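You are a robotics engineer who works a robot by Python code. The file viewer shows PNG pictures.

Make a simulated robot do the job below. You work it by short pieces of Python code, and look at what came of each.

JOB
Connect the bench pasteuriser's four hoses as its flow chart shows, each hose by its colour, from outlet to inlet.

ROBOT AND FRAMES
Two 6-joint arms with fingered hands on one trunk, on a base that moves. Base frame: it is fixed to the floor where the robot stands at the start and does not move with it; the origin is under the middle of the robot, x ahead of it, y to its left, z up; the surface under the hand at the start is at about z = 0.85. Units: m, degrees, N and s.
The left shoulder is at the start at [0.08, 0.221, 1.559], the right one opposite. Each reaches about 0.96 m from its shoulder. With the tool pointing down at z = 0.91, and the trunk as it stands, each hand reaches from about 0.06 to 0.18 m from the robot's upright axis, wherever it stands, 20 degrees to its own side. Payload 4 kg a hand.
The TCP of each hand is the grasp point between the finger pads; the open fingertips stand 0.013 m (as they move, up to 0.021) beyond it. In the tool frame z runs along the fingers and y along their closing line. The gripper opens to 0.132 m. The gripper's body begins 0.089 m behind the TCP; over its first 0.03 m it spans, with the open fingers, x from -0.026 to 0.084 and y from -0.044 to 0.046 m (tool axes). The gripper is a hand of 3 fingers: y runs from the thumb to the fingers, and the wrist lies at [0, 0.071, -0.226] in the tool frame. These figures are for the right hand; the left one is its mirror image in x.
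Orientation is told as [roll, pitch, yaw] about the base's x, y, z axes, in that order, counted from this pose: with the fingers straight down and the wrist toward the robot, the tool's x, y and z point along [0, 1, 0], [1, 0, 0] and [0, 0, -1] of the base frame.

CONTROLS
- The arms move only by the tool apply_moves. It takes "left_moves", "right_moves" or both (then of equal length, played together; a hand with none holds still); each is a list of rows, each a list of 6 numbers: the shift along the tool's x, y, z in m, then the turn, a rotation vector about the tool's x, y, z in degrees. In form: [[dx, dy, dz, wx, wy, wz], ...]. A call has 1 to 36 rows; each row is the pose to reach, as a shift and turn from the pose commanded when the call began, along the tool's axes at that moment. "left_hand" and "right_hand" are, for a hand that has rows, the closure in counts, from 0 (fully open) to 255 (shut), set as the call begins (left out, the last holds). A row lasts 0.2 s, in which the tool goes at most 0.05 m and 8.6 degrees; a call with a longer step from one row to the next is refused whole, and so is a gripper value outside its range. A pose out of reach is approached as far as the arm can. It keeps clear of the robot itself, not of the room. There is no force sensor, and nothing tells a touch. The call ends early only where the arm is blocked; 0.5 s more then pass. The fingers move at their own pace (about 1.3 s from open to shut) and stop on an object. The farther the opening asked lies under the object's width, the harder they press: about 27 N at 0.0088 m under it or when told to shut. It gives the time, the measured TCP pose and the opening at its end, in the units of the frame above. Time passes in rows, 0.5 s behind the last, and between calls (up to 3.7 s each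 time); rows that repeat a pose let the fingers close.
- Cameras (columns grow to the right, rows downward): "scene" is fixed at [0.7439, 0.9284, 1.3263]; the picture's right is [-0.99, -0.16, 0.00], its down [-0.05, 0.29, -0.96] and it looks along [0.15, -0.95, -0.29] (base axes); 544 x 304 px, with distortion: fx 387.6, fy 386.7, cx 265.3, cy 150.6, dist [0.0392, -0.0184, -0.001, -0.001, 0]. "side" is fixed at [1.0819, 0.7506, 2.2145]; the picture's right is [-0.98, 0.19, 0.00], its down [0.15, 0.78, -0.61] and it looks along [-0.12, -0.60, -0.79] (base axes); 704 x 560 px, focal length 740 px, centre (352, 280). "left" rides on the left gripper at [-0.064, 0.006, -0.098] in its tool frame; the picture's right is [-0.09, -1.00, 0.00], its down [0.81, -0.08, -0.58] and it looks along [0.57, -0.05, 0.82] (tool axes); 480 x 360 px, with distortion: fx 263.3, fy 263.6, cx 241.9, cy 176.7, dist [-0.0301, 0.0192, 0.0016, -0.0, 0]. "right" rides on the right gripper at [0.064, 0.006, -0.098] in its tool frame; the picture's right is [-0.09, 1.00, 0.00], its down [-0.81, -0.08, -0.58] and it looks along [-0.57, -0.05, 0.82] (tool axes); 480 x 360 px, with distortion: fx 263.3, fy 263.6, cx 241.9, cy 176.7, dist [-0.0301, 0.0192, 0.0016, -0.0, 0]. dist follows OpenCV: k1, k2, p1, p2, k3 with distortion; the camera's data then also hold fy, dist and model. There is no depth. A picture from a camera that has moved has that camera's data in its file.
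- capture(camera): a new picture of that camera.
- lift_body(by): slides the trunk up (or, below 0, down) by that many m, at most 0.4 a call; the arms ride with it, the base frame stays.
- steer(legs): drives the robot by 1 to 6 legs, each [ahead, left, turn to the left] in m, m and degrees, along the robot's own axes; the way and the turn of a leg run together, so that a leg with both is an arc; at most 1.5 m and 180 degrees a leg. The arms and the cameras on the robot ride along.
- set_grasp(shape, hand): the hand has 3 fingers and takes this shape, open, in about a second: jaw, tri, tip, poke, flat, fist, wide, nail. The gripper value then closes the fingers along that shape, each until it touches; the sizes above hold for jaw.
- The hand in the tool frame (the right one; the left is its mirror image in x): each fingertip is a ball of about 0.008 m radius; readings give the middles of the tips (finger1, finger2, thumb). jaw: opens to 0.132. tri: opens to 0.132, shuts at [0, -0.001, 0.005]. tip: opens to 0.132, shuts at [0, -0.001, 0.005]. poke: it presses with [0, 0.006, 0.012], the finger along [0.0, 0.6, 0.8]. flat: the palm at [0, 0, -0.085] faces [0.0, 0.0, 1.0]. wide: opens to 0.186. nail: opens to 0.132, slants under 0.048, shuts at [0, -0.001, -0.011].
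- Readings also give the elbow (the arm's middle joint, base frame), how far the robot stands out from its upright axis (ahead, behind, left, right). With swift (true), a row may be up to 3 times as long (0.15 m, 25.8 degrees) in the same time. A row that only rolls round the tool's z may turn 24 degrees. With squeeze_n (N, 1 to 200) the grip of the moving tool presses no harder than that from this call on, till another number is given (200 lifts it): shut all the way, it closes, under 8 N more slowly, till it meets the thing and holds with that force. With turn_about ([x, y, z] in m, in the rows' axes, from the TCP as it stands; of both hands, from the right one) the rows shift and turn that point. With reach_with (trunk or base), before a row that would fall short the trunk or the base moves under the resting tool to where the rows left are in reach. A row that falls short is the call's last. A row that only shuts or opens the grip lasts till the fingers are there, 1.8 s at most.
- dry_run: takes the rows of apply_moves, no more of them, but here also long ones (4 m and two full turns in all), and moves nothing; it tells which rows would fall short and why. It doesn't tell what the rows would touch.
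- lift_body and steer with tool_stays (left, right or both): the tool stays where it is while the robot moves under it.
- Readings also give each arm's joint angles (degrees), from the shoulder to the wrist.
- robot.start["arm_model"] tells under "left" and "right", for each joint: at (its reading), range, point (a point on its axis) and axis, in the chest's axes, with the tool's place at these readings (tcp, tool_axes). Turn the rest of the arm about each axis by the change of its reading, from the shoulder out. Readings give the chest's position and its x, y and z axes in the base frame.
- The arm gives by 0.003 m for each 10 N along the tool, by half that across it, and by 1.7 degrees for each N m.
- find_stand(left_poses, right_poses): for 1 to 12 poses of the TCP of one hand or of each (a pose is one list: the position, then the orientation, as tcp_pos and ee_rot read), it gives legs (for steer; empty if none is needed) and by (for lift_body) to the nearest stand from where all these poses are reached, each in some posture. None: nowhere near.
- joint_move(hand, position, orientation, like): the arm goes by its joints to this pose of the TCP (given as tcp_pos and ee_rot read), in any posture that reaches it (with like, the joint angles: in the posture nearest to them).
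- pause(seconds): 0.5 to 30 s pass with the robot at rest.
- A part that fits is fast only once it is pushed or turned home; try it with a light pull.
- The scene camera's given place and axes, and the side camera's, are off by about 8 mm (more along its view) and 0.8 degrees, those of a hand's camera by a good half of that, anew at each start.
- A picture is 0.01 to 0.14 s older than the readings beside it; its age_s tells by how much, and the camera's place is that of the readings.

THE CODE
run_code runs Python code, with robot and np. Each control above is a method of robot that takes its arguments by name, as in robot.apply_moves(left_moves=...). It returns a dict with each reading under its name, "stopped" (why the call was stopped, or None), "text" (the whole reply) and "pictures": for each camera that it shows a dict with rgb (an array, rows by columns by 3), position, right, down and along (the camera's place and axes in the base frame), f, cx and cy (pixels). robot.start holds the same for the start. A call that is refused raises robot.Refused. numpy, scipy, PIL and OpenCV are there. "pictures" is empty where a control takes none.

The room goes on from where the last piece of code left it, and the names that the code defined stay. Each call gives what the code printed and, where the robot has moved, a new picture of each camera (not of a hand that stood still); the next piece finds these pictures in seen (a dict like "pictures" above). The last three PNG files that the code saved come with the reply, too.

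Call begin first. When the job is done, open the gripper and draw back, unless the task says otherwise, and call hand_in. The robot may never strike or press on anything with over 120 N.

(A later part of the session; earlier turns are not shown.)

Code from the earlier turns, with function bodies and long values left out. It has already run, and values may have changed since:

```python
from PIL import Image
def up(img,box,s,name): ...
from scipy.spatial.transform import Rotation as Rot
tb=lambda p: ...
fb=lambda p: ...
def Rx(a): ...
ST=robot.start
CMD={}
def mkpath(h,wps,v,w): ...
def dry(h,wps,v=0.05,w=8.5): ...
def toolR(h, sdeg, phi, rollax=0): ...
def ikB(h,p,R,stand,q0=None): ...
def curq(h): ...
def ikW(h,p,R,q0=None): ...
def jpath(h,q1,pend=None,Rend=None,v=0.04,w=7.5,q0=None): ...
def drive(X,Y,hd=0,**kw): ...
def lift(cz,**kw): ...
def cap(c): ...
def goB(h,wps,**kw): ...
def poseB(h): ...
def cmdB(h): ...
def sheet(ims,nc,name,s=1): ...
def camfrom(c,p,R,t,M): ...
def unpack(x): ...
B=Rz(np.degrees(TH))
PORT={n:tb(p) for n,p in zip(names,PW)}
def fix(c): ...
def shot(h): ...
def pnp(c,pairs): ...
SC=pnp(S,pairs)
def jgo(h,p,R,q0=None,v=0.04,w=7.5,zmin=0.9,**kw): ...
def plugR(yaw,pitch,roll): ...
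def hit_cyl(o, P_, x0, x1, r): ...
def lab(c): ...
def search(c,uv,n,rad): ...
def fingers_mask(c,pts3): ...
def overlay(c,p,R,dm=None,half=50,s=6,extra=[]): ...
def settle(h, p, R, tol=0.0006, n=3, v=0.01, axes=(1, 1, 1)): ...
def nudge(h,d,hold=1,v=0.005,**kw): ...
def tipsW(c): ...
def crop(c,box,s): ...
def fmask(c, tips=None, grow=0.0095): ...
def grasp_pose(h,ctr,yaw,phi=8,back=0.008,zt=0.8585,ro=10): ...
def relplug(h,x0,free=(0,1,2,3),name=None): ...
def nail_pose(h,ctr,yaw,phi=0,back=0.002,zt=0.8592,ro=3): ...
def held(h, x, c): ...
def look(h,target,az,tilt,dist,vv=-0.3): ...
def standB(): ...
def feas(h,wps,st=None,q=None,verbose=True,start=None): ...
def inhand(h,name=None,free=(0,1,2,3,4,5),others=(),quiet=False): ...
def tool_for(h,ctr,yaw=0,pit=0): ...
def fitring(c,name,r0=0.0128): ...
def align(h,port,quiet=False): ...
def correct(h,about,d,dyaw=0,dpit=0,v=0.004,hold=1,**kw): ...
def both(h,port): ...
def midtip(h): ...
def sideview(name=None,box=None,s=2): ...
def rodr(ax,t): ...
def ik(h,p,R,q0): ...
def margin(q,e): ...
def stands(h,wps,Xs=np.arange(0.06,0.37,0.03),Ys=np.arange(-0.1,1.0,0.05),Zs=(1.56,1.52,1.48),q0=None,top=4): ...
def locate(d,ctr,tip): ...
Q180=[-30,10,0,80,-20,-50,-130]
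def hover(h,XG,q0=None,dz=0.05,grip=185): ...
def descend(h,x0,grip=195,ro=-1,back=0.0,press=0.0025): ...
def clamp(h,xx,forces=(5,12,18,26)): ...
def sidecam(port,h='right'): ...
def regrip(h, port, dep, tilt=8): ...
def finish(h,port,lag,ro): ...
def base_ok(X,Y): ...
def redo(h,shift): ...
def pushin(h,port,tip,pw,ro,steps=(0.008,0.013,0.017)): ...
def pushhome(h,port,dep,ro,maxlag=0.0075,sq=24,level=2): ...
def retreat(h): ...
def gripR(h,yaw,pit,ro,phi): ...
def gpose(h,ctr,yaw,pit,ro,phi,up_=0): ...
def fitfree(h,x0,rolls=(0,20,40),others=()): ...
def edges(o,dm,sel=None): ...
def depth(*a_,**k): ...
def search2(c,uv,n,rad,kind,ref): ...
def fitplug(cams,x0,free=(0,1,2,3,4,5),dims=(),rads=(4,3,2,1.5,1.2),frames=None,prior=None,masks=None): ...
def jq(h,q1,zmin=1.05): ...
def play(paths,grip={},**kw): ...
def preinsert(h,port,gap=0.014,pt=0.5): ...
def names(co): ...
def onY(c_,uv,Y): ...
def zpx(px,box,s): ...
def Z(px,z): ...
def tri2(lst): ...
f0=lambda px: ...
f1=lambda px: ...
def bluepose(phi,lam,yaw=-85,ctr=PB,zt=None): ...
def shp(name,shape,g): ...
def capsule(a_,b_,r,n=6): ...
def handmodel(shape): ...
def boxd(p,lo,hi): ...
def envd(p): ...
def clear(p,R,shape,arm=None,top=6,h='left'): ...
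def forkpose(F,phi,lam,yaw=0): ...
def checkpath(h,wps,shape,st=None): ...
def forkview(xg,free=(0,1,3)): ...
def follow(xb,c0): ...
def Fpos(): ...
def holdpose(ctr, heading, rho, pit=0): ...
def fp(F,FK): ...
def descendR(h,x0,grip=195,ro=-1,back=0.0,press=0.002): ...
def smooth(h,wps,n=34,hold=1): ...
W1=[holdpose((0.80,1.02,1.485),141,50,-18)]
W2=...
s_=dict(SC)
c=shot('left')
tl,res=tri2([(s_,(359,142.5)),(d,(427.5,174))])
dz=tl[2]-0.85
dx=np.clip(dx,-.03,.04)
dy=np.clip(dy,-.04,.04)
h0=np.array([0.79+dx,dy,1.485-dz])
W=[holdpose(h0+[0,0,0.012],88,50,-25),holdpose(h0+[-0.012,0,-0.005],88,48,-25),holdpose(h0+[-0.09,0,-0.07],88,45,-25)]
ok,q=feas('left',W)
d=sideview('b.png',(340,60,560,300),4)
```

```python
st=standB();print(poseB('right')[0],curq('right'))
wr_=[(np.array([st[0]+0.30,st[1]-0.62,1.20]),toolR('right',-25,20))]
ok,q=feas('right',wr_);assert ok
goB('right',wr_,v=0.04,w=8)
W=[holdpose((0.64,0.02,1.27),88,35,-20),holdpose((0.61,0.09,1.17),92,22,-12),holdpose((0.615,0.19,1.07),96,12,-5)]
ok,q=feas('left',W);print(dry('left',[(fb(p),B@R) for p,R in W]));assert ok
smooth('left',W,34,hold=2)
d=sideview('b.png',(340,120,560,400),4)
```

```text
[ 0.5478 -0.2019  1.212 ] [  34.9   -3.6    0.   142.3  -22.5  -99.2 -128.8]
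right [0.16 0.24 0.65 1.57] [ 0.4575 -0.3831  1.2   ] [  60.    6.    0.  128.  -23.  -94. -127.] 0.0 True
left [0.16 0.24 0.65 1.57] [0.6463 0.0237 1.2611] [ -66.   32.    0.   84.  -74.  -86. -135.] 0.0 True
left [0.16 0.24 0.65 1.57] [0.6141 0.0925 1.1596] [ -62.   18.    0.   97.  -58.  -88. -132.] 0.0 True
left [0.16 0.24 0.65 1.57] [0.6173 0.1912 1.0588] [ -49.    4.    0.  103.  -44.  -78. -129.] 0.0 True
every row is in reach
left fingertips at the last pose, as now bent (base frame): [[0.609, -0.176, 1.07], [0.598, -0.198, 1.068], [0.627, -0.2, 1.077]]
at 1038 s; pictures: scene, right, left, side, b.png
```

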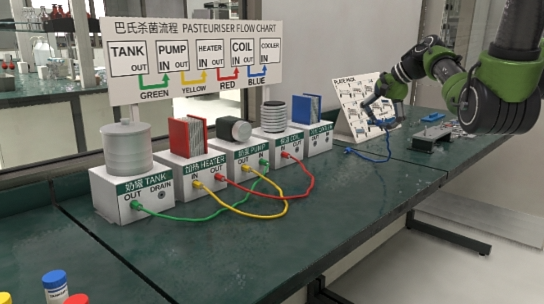

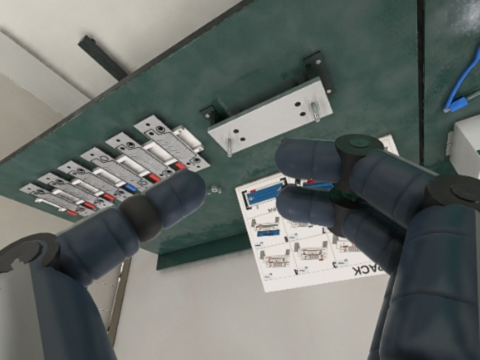

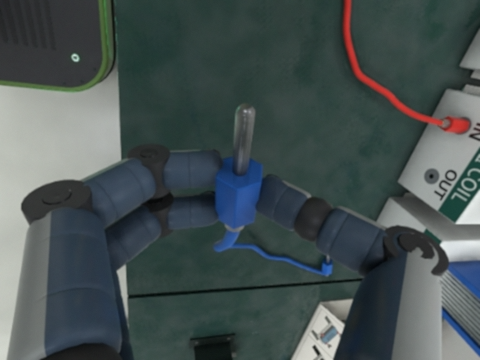

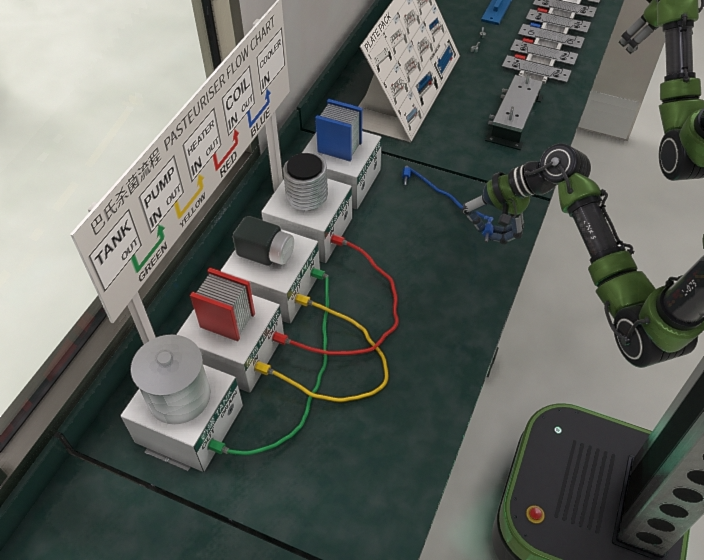

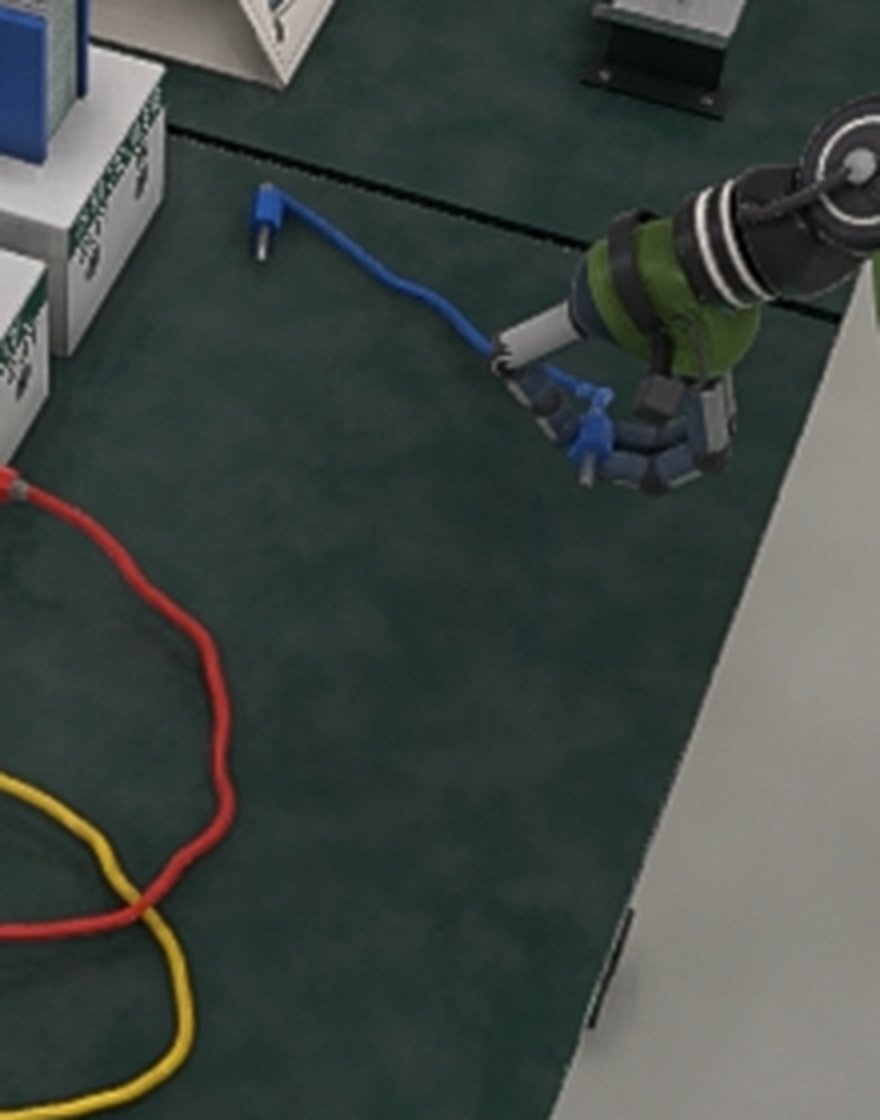

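```python
W=[holdpose((0.61,0.29,1.0),97,6,0),holdpose((0.615,0.37,0.94),98,2,4)]
ok,q=feas('left',W);assert ok
smooth('left',W,26,hold=2)
d=sideview('b.png',(340,120,560,400),4)
c=shot('left')
```

```text
left [0.16 0.24 0.65 1.57] [0.6112 0.2901 0.9886] [ -33.   -7.    0.  105.  -31.  -63. -135.] 0.0 True
left [0.16 0.24 0.65 1.57] [0.6155 0.3693 0.9285] [ -16.  -10.    0.   99.  -17.  -50. -148.] 0.0 True
at 1044 s; pictures: scene, left, side, b.png
```

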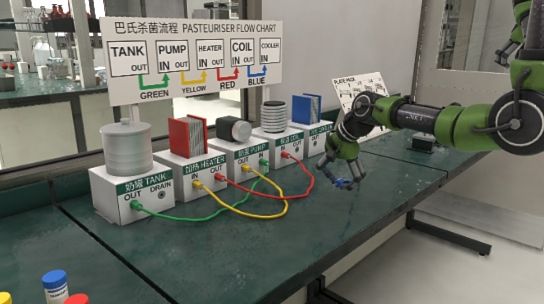

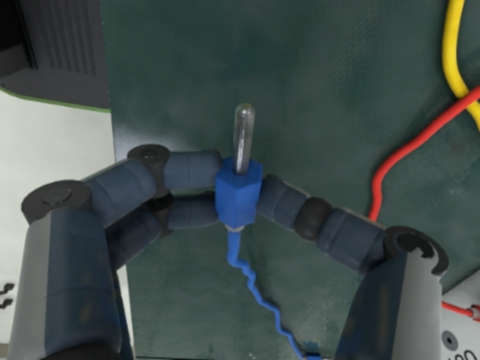

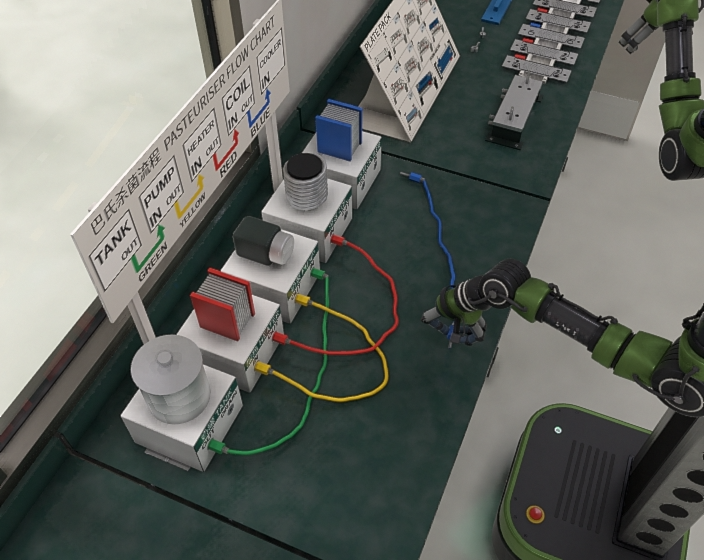

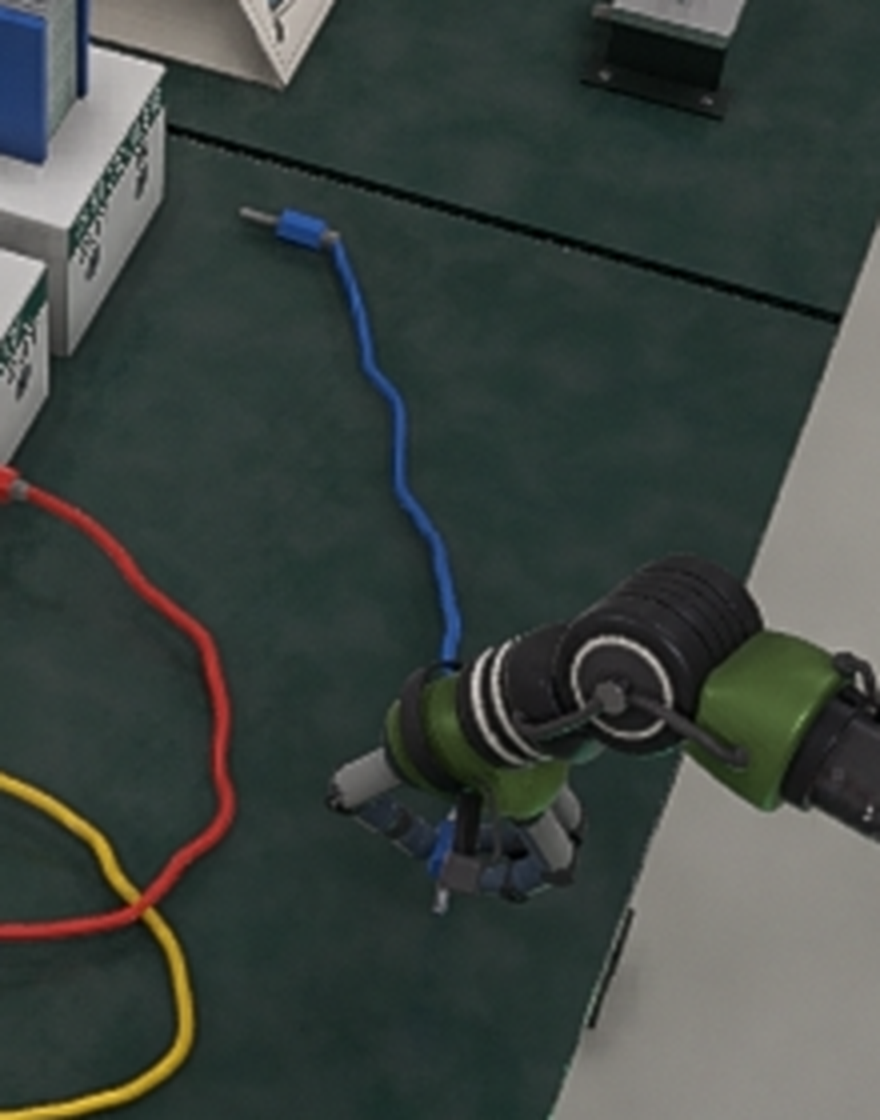

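```python
W=[holdpose((0.612,0.42,0.90),100,0,5),holdpose((0.612,0.435,0.872),100,0,5)]
ok,q=feas('left',W);assert ok
smooth('left',W,18,hold=1)
c=shot('left');T_=np.array(ST['left_fingertips'])@c['R'].T+c['p'];zt=T_[:,2].min();print(tb(T_[0]),tb(T_[1]),tb(T_[2]))
nudge('left',[0,0,0.8605-zt],v=0.003,hold=1)
nudge('left',[0,0,0],hold=5,left_hand=205)
nudge('left',[0,0,0],hold=2,left_hand=190,squeeze_n=30)
nudge('left',[0,0,0.05],v=0.01,hold=1)
c=shot('left');d=sideview('b.png',(340,120,560,400),4)
```

```text
left [0.16 0.24 0.65 1.57] [0.6122 0.419  0.8885] [  -7.  -10.    0.   92.  -10.  -43. -157.] 0.0 True
left [0.16 0.24 0.65 1.57] [0.6122 0.434  0.8605] [  -4.   -9.    0.   87.   -8.  -38. -160.] 0.0 True
[0.5989 0.4457 0.8747] [0.6034 0.4221 0.8755] [0.6299 0.4382 0.8767]
at 1055 s; pictures: scene, left, side, b.png
```

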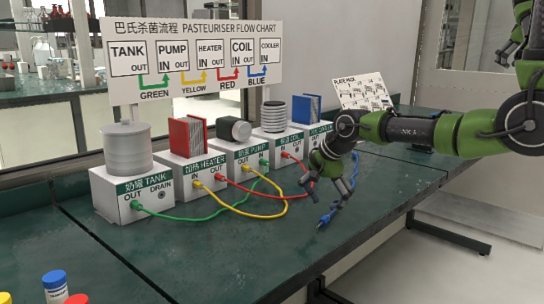

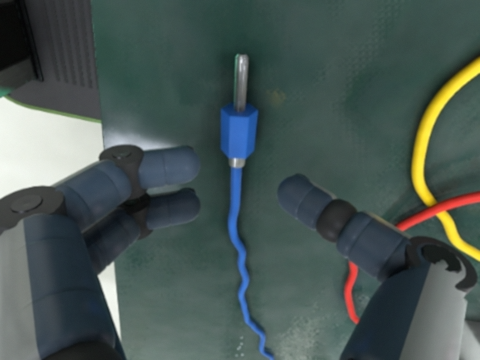

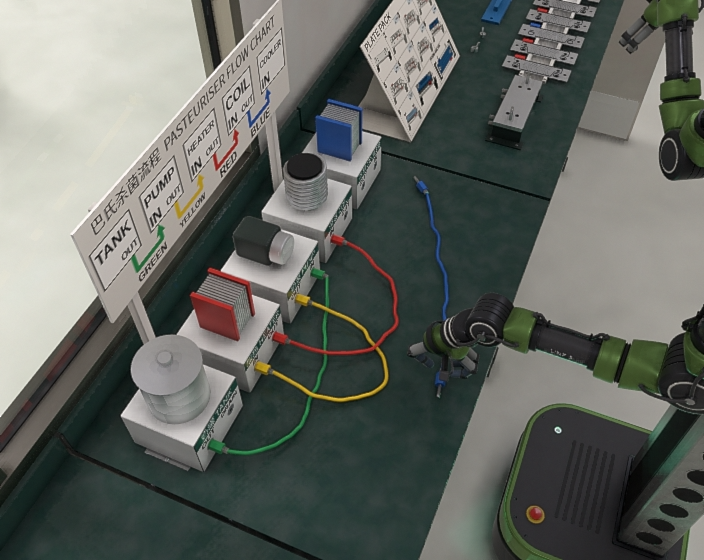

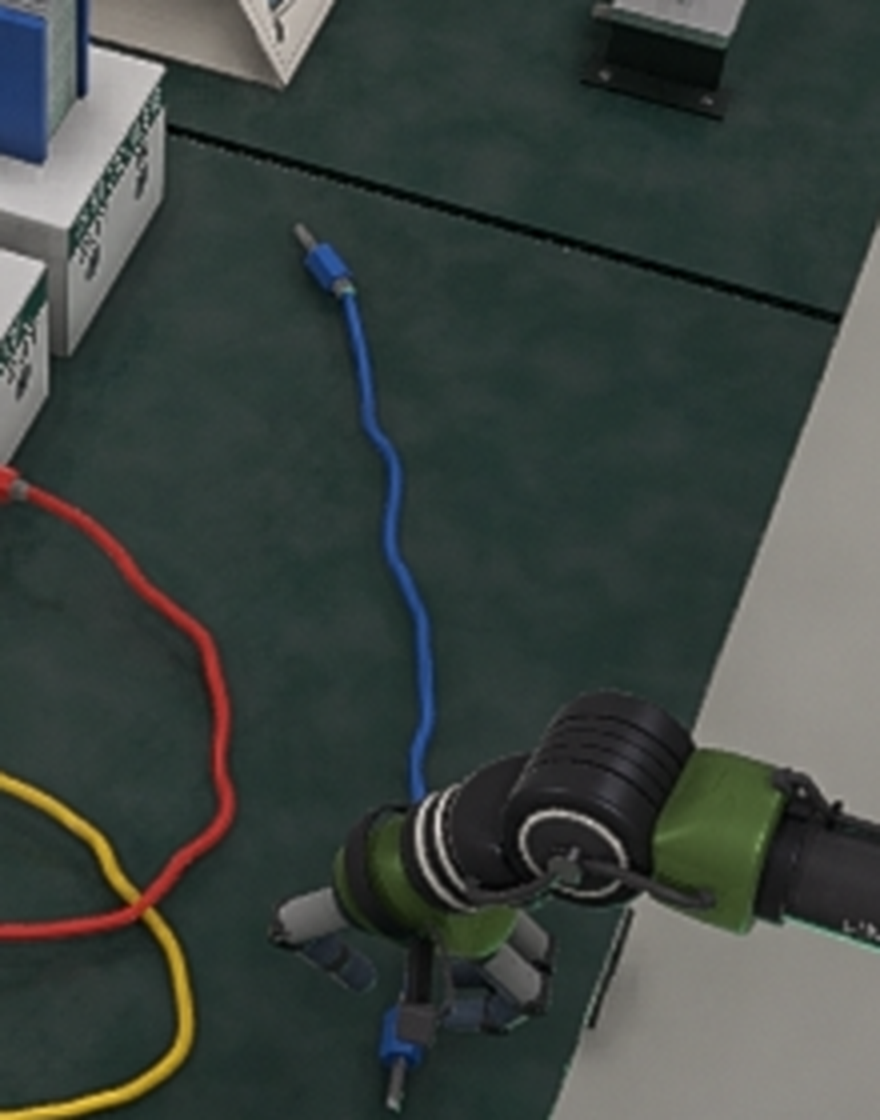

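```python
x0=locate(c,(238.5,132),(242,54));xb,dm,e_=fitplug([c],x0,free=(0,1,3));print(x0,xb,e_)
W=[(np.array([0.62,0.47,1.02]),toolR('left',-60,8)),(np.array([0.58,0.78,1.16]),toolR('left',5,25))]
ok,q=feas('left',W);assert ok
goB('left',W,v=0.04,w=8)
gp,gR=nail_pose('right',xb,xb[3],back=0,ro=-1)
Q180R=None
for q0 in (Q180,[-50,10,0,80,-20,-50,-130]):
    q,e=ikB('right',gp+[0,0,.09],gR,standB(),np.array(q0,float));print(q.round(0),e)
q,e=ikW('right',fb(gp+[0,0,.09]),B@gR,Q180);path=jpath('right',q,fb(gp+[0,0,.09]),B@gR);print(np.array([tb(p) for p,R in path[::3]]).round(2))
feas('right',[(gp,gR)],q=q,start=(gp+[0,0,.09],gR))
```

```text
[  0.6145   0.4336   0.859  102.2341   0.       0.    ] [  0.6139   0.4347   0.859  102.1518   0.       0.    ] 0.42776795353204655
left [0.16 0.24 0.65 1.57] [0.62 0.47 1.02] [  -0.  -11.    0.  115.  -14.  -66. -146.] 0.0 True
left [0.16 0.24 0.65 1.57] [0.58 0.78 1.16] [  43.    2.    0.  123.  -18.  -82. -124.] 0.0 True
[ -53.   20.    0.   64.  -31.  -56. -128.] 2.8502141322961928e-05
[ -53.   20.    0.   64.  -31.  -56. -128.] 0.0006680620587541378
[[ 0.49 -0.37  1.19]
 [ 0.57 -0.34  1.17]
 [ 0.65 -0.28  1.14]
 [ 0.71 -0.2   1.11]
 [ 0.76 -0.1   1.09]
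 [ 0.78  0.    1.06]
 [ 0.79  0.11  1.03]
 [ 0.76  0.22  1.  ]
 [ 0.71  0.32  0.97]
 [ 0.64  0.41  0.95]]
right [0.16 0.24 0.65 1.57] [0.6141 0.4348 0.8477] [ -53.   29.    0.   34.  -44.  -38. -110.] 0.0 True
at 1059 s; pictures: scene, left, side
```

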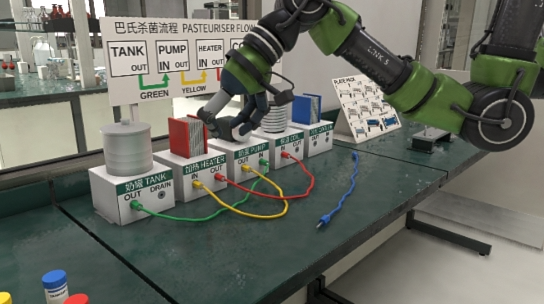

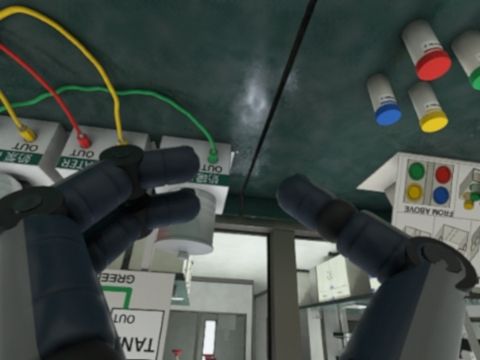

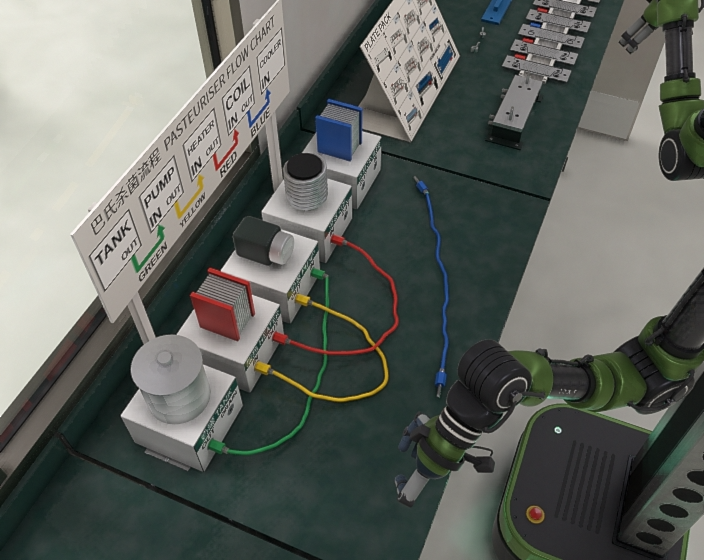

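```python
lift(1.51)
c=hover('right',xb,Q180)
xx,c=relplug('right',xb,free=(0,1,3));sheet([c['ov']],1,'a.png',1)
```

```text
plug [  0.6134   0.436    0.859  102.053    0.       0.    ] 0.33 tips [[-13.2, 24.4, 47.6], [10.0, 24.2, 47.8], [-0.9, -28.8, 49.0]] open 0.0365
at 1069 s; pictures: scene, right, left, side, a.png
```

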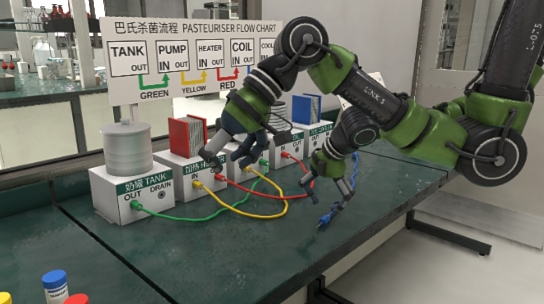

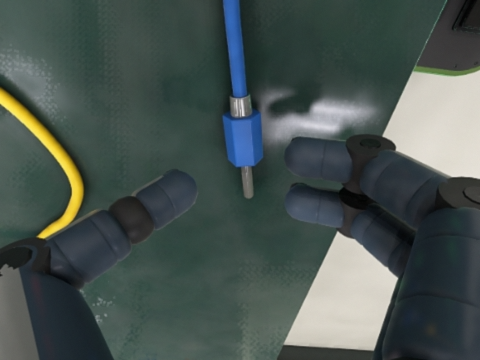

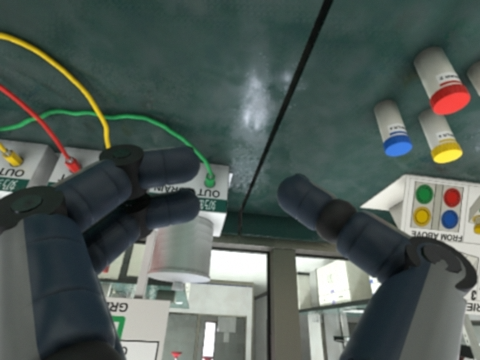

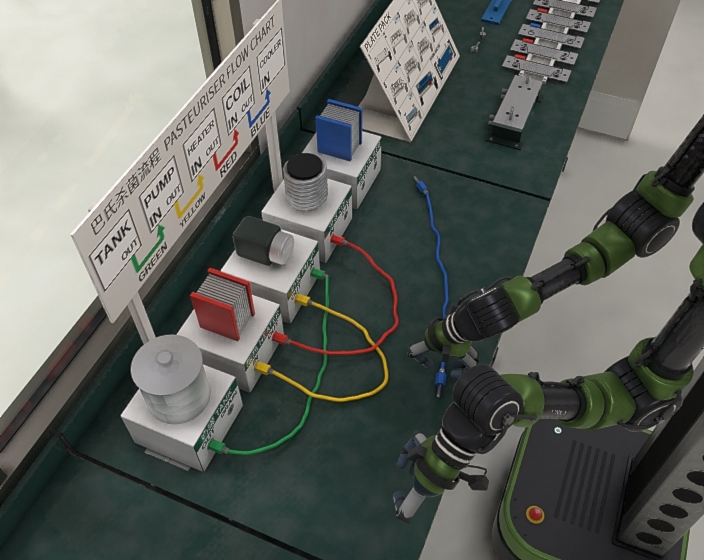

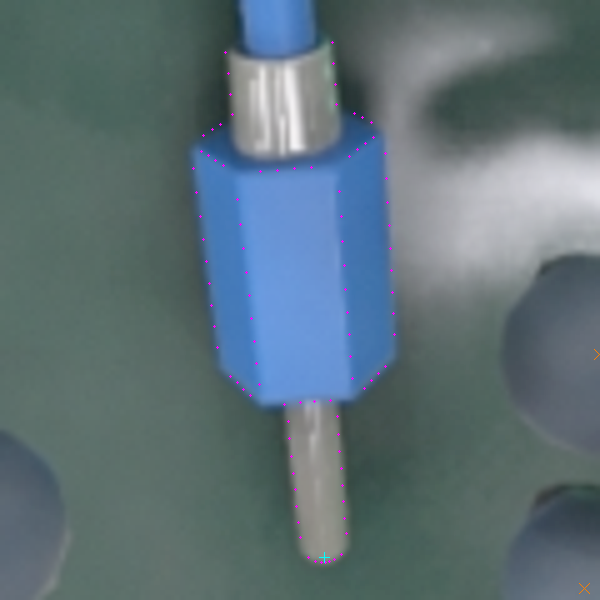

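```python
xx,c=descend('right',xx,back=0.0005);sheet([c['ov']],1,'a.png',1);print((cmdB('right')[0]-poseB('right')[0])*1000)
```

```text
plug [  0.6134   0.4359   0.859  102.0635   0.       0.    ] 0.33 tips [[-13.2, 24.3, 47.6], [10.0, 24.2, 47.8], [-0.9, -28.8, 49.0]] open 0.0365
plug [  0.6135   0.4358   0.8583 101.9838   0.       0.    ] 0.44 tips [[-12.0, 23.6, 14.5], [12.4, 23.1, 14.4], [-0.0, -24.9, 16.3]] open 0.0311
corr [  0.3  -0.6 -14.8] 0.1
plug [  0.6127   0.4375   0.8573 101.9813   0.       0.    ] 0.4 tips [[-13.4, 23.2, 0.4], [11.0, 22.7, 0.3], [-0.7, -24.7, 3.8]] open 0.0313
[ 0.0044 -0.4916  0.3595]
at 1074 s; pictures: scene, right, side, a.png
```

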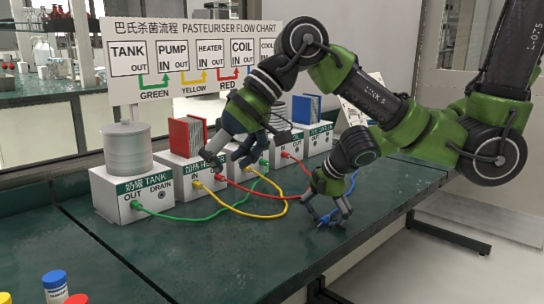

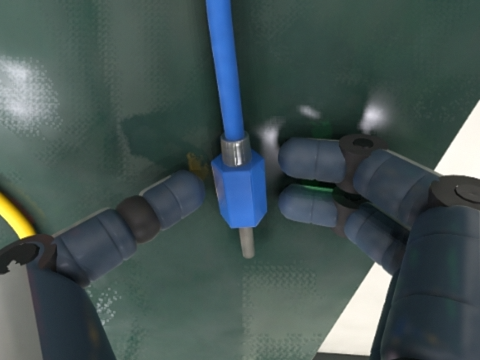

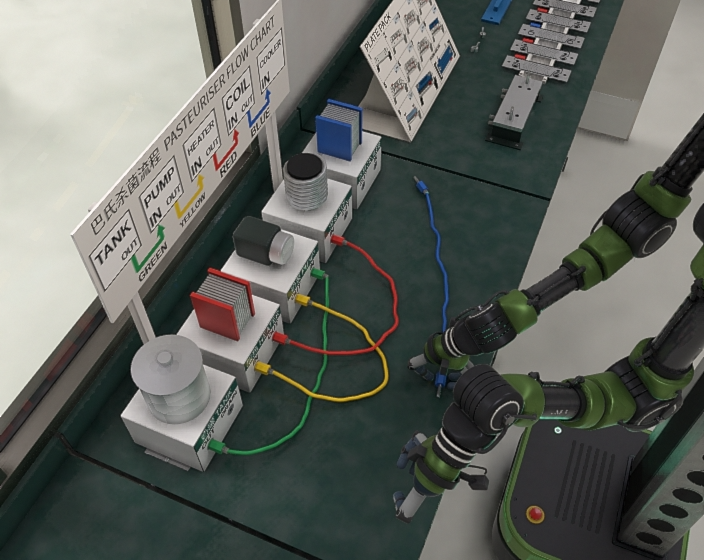

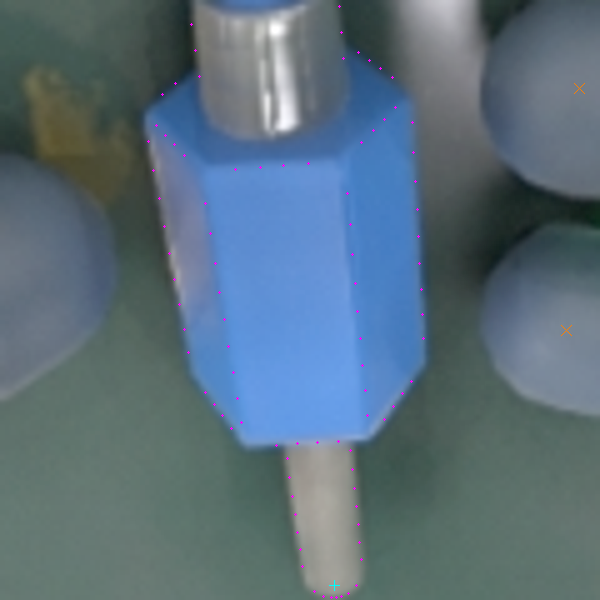

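```python
s=np.array([np.cos(np.radians(xx[3])),np.sin(np.radians(xx[3])),0])
nudge('right',s*0.0004+[0,0,-0.0012],hold=1);print((cmdB('right')[0]-poseB('right')[0])*1000)
xx,c=clamp('right',xx)
```

```text
[-0.0476 -0.3217 -0.8405]
plug [ 0.6137  0.436   0.8582 99.582   0.      0.    ] 0.28 tips [[-11.0, 13.7, -0.3], [12.5, 15.8, -0.3], [2.3, -18.8, 2.0]] open 0.0202
plug [  0.6125   0.4352   0.8626 101.9989  -1.2294   5.0417] 0.31 tips [[-11.1, 15.7, 1.4], [12.5, 16.6, 0.8], [0.8, -17.5, 3.2]] open 0.0192
plug [  0.6124   0.4351   0.8627 102.2282  -1.9651   6.431 ] 0.35 tips [[-11.5, 15.3, 0.5], [12.9, 15.5, -0.7], [0.6, -16.8, 2.3]] open 0.017
plug [  0.6125   0.4335   0.8649 101.7201  -0.5572   8.7091] 0.29 tips [[-9.7, 14.7, -1.4], [13.6, 15.3, -0.7], [2.2, -17.0, 0.1]] open 0.0167
plug [  0.6125   0.4347   0.8638 102.0274  -0.6852   9.2477] 0.31 tips [[-11.4, 14.3, -0.4], [12.7, 14.2, -0.2], [0.9, -16.1, 2.5]] open 0.0159
at 1085 s; pictures: scene, right, side, a.png
```

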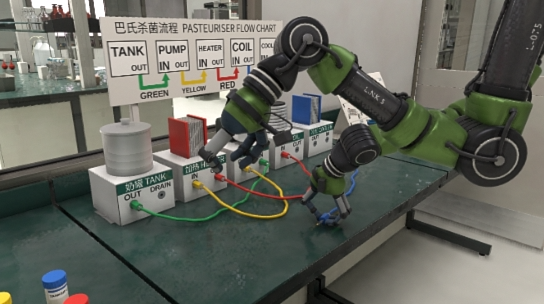

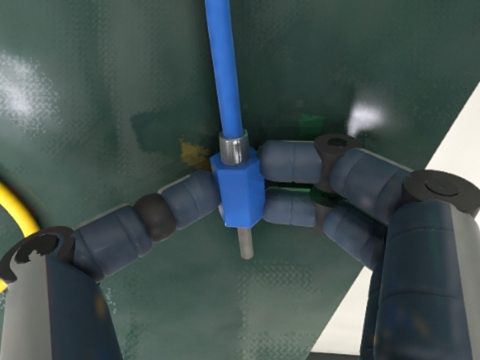

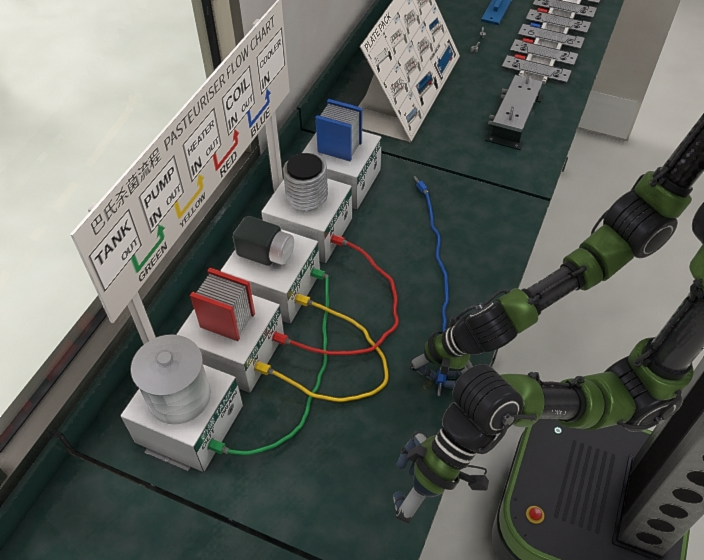

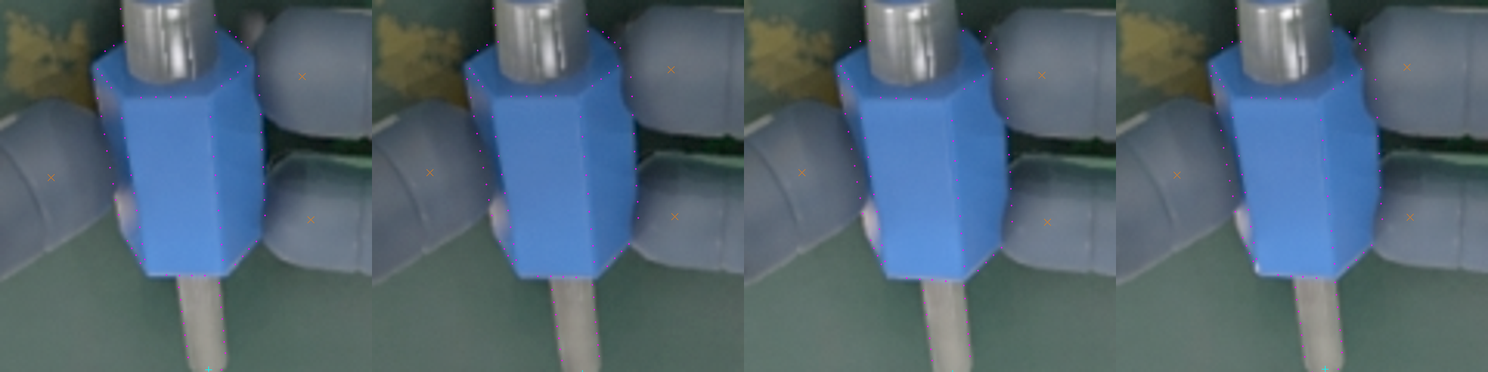

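```python
h='right'
W=[tool_for(h,ctr,yw,0) for ctr,yw in (((0.605,0.425,0.93),95),((0.59,0.38,0.96),65),((0.61,0.31,0.97),40))]
ok,q=feas(h,W);assert ok
goB(h,W,v=0.012,w=4,hold=1)
xx,c=inhand(h);d=sideview('b.png',(340,120,560,400),4)
```

```text
right [0.16 0.24 0.65 1.51] [0.6051 0.4255 0.9182] [ -54.   18.    0.   73.  -33.  -67. -124.] 0.0 True
right [0.16 0.24 0.65 1.51] [0.5903 0.3804 0.9482] [ -54.   17.    0.   81.  -40.  -89. -103.] 0.0 True
right [0.16 0.24 0.65 1.51] [0.6104 0.3103 0.9582] [ -47.   15.    0.   84.  -41. -103.  -92.] 0.0 True
plug [ 0.6125  0.3118  0.9648 40.2119 -2.806  10.9273] 0.3 tips [[-13.1, 14.7, 2.4], [11.0, 14.6, 1.4], [-0.7, -15.8, 4.5]] open 0.016
at 1090 s; pictures: scene, right, side, b.png
```

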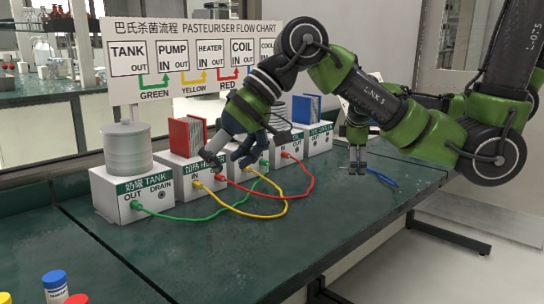

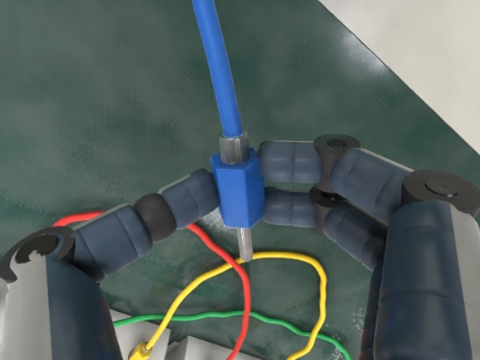

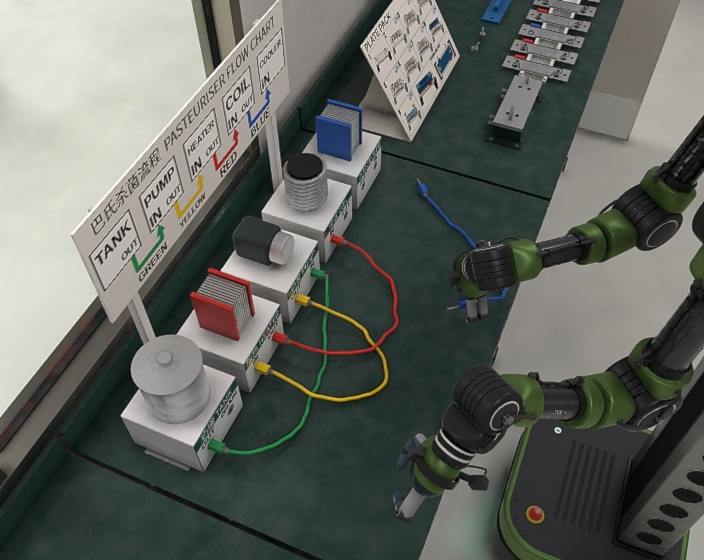

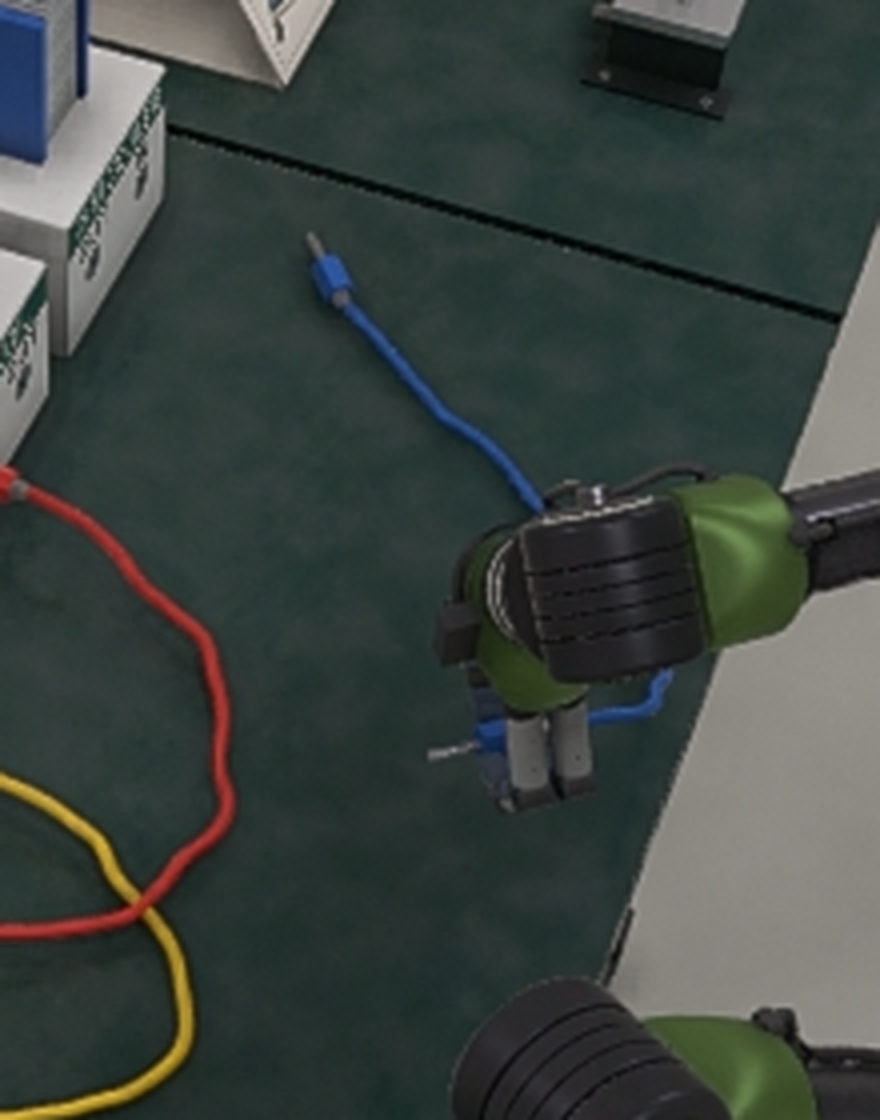

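```python
W=[tool_for(h,ctr,yw,-1) for ctr,yw in (((0.67,0.23,0.95),20),((0.74,0.17,0.935),8))]
ok,q=feas(h,W);assert ok
goB(h,W,v=0.012,w=4,hold=1)
xx,c=inhand(h);d=sideview('b.png',(340,120,560,400),4)
Co=PORT['C_out']
W=[tool_for(h,ctr,yw,0) for ctr,yw in (((0.80,0.14,0.925),3),((0.885,Co[1],0.912),0),((0.95,Co[1],0.90),0))]
for st in [(0.28,0.21,0,1.51),(0.33,0.21,0,1.51),(0.33,0.21,0,1.47),(0.31,0.21,0,1.47)]:
    q,e=ikB(h,*cmdB(h),st,curq(h));print(q.round(0),e);feas(h,W,st,q)
```

```text
right [0.16 0.24 0.65 1.51] [0.6683 0.2298 0.9403] [ -34.   19.    0.   76.  -40. -105.  -84.] 0.0 True
right [0.16 0.24 0.65 1.51] [0.7383 0.1703 0.9253] [ -24.   27.    0.   61.  -38. -101.  -78.] 0.0 True
plug [ 0.7403  0.1708  0.9344  7.9332 -0.5803 11.6277] 0.35 tips [[-12.7, 14.5, 1.9], [11.4, 14.6, 1.1], [-0.2, -15.9, 3.6]] open 0.016
[ -34.   11.    0.   85.  -37. -113.  -76.] 0.001353958208899103
right [0.28 0.21 0.   1.51] [0.7986 0.1403 0.9147] [ -26.   19.    0.   73.  -37. -108.  -75.] 0.0 True
right [0.28 0.21 0.   1.51] [0.8837 0.1191 0.9017] [-20.  34.   0.  46. -36. -98. -70.] 0.0 True
right [0.28 0.21 0.   1.51] [0.9487 0.1191 0.8897] [-19.  53.   0.  13. -36. -85. -64.] 246.7 False
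[ -37.    5.    0.   93.  -37. -115.  -73.] 9.312712113537472
right [0.33 0.21 0.   1.51] [0.7986 0.1403 0.9147] [ -29.   11.    0.   83.  -37. -112.  -74.] 0.0 False
right [0.33 0.21 0.   1.51] [0.8837 0.1191 0.9017] [ -22.   24.    0.   63.  -36. -104.  -73.] 0.0 False
right [0.33 0.21 0.   1.51] [0.9487 0.1191 0.8897] [-20.  40.   0.  34. -36. -92. -67.] 0.0 False
[ -38.    6.    0.   99.  -39. -115.  -78.] 37.25747106838676
right [0.33 0.21 0.   1.47] [0.7986 0.1403 0.9147] [ -29.   12.    0.   90.  -39. -115.  -79.] 25.2 False
right [0.33 0.21 0.   1.47] [0.8837 0.1191 0.9017] [ -22.   23.    0.   71.  -38. -110.  -77.] 25.2 False
right [0.33 0.21 0.   1.47] [0.9487 0.1191 0.8897] [ -20.   36.    0.   48.  -37. -100.  -73.] 25.2 False
[ -36.    8.    0.   96.  -39. -115.  -79.] 29.22248855332804
right [0.31 0.21 0.   1.47] [0.7986 0.1403 0.9147] [ -28.   14.    0.   86.  -39. -115.  -79.] 17.4 False
right [0.31 0.21 0.   1.47] [0.8837 0.1191 0.9017] [ -22.   26.    0.   66.  -37. -108.  -77.] 17.4 False
right [0.31 0.21 0.   1.47] [0.9487 0.1191 0.8897] [-19.  41.   0.  38. -36. -96. -71.] 17.4 False
at 1094 s; pictures: scene, right, side, b.png
```

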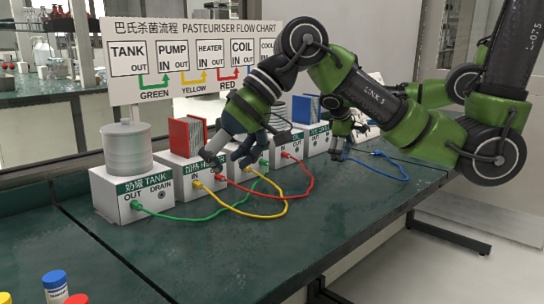

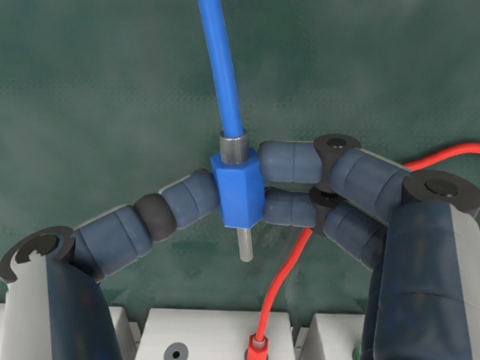

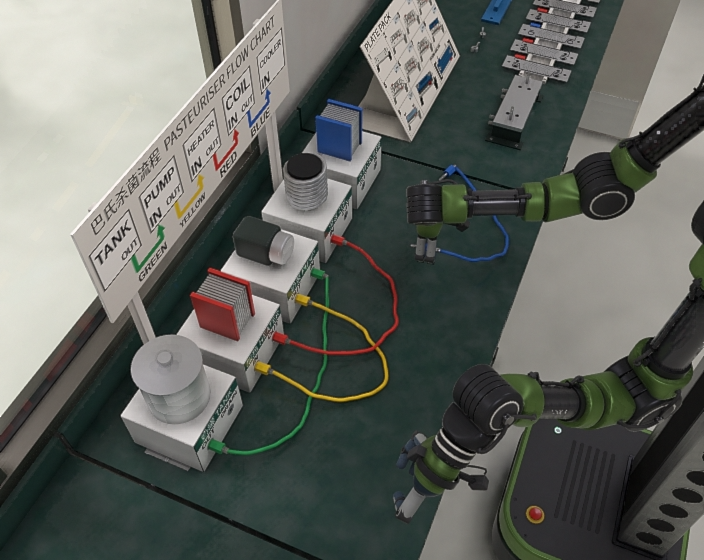

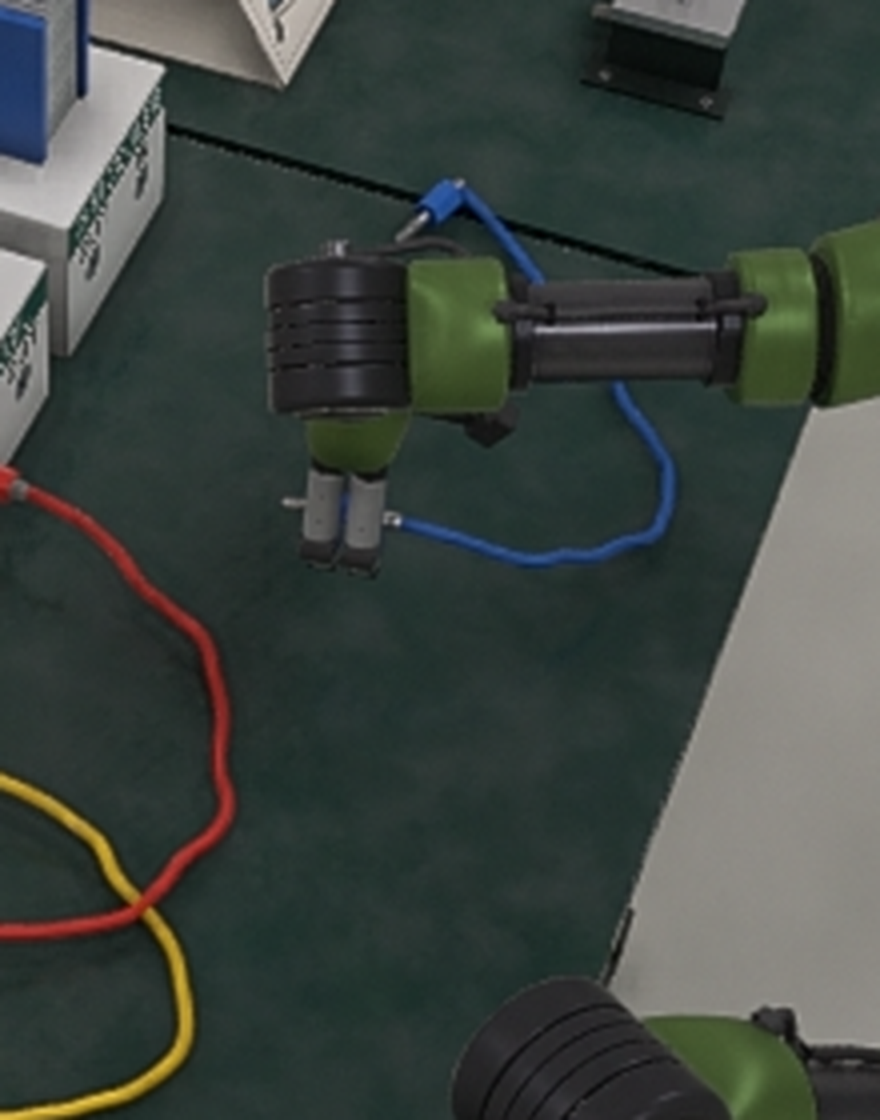

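```python
drive(0.26,0.21,tool_stays='right');print(standB())
W=[tool_for(h,(0.83,0.14,0.908),3,0)]
ok,q=feas(h,W);assert ok
goB(h,W,v=0.01,w=4)
d=sideview();i1=d['rgb'][120:400,340:560]
drive(0.33,0.21,tool_stays='right');lift(1.495,tool_stays='right');print(standB())
xx,c=inhand(h)
d=sideview();Image.fromarray(np.hstack([i1,d['rgb'][120:400,340:560]])).resize((1320,840),Image.BICUBIC).save('b.png')
```

```text
(np.float64(0.26161465325899524), np.float64(0.21446461992640115), np.float64(0.1451682054925456), 1.5132)
right [0.26 0.21 0.15 1.51] [0.8286 0.1403 0.8977] [ -24.   27.    0.   56.  -37. -100.  -72.] 0.0 True
(np.float64(0.33270729593045), np.float64(0.20889630258730757), np.float64(0.44516820549254277), 1.4966)
plug [ 0.8284  0.1404  0.9093  2.9786  0.1231 14.1382] 0.34 tips [[-11.7, 14.7, 0.1], [11.8, 13.7, -0.7], [-0.0, -15.9, 0.8]] open 0.0158
at 1104 s; pictures: scene, right, left, side, b.png
```

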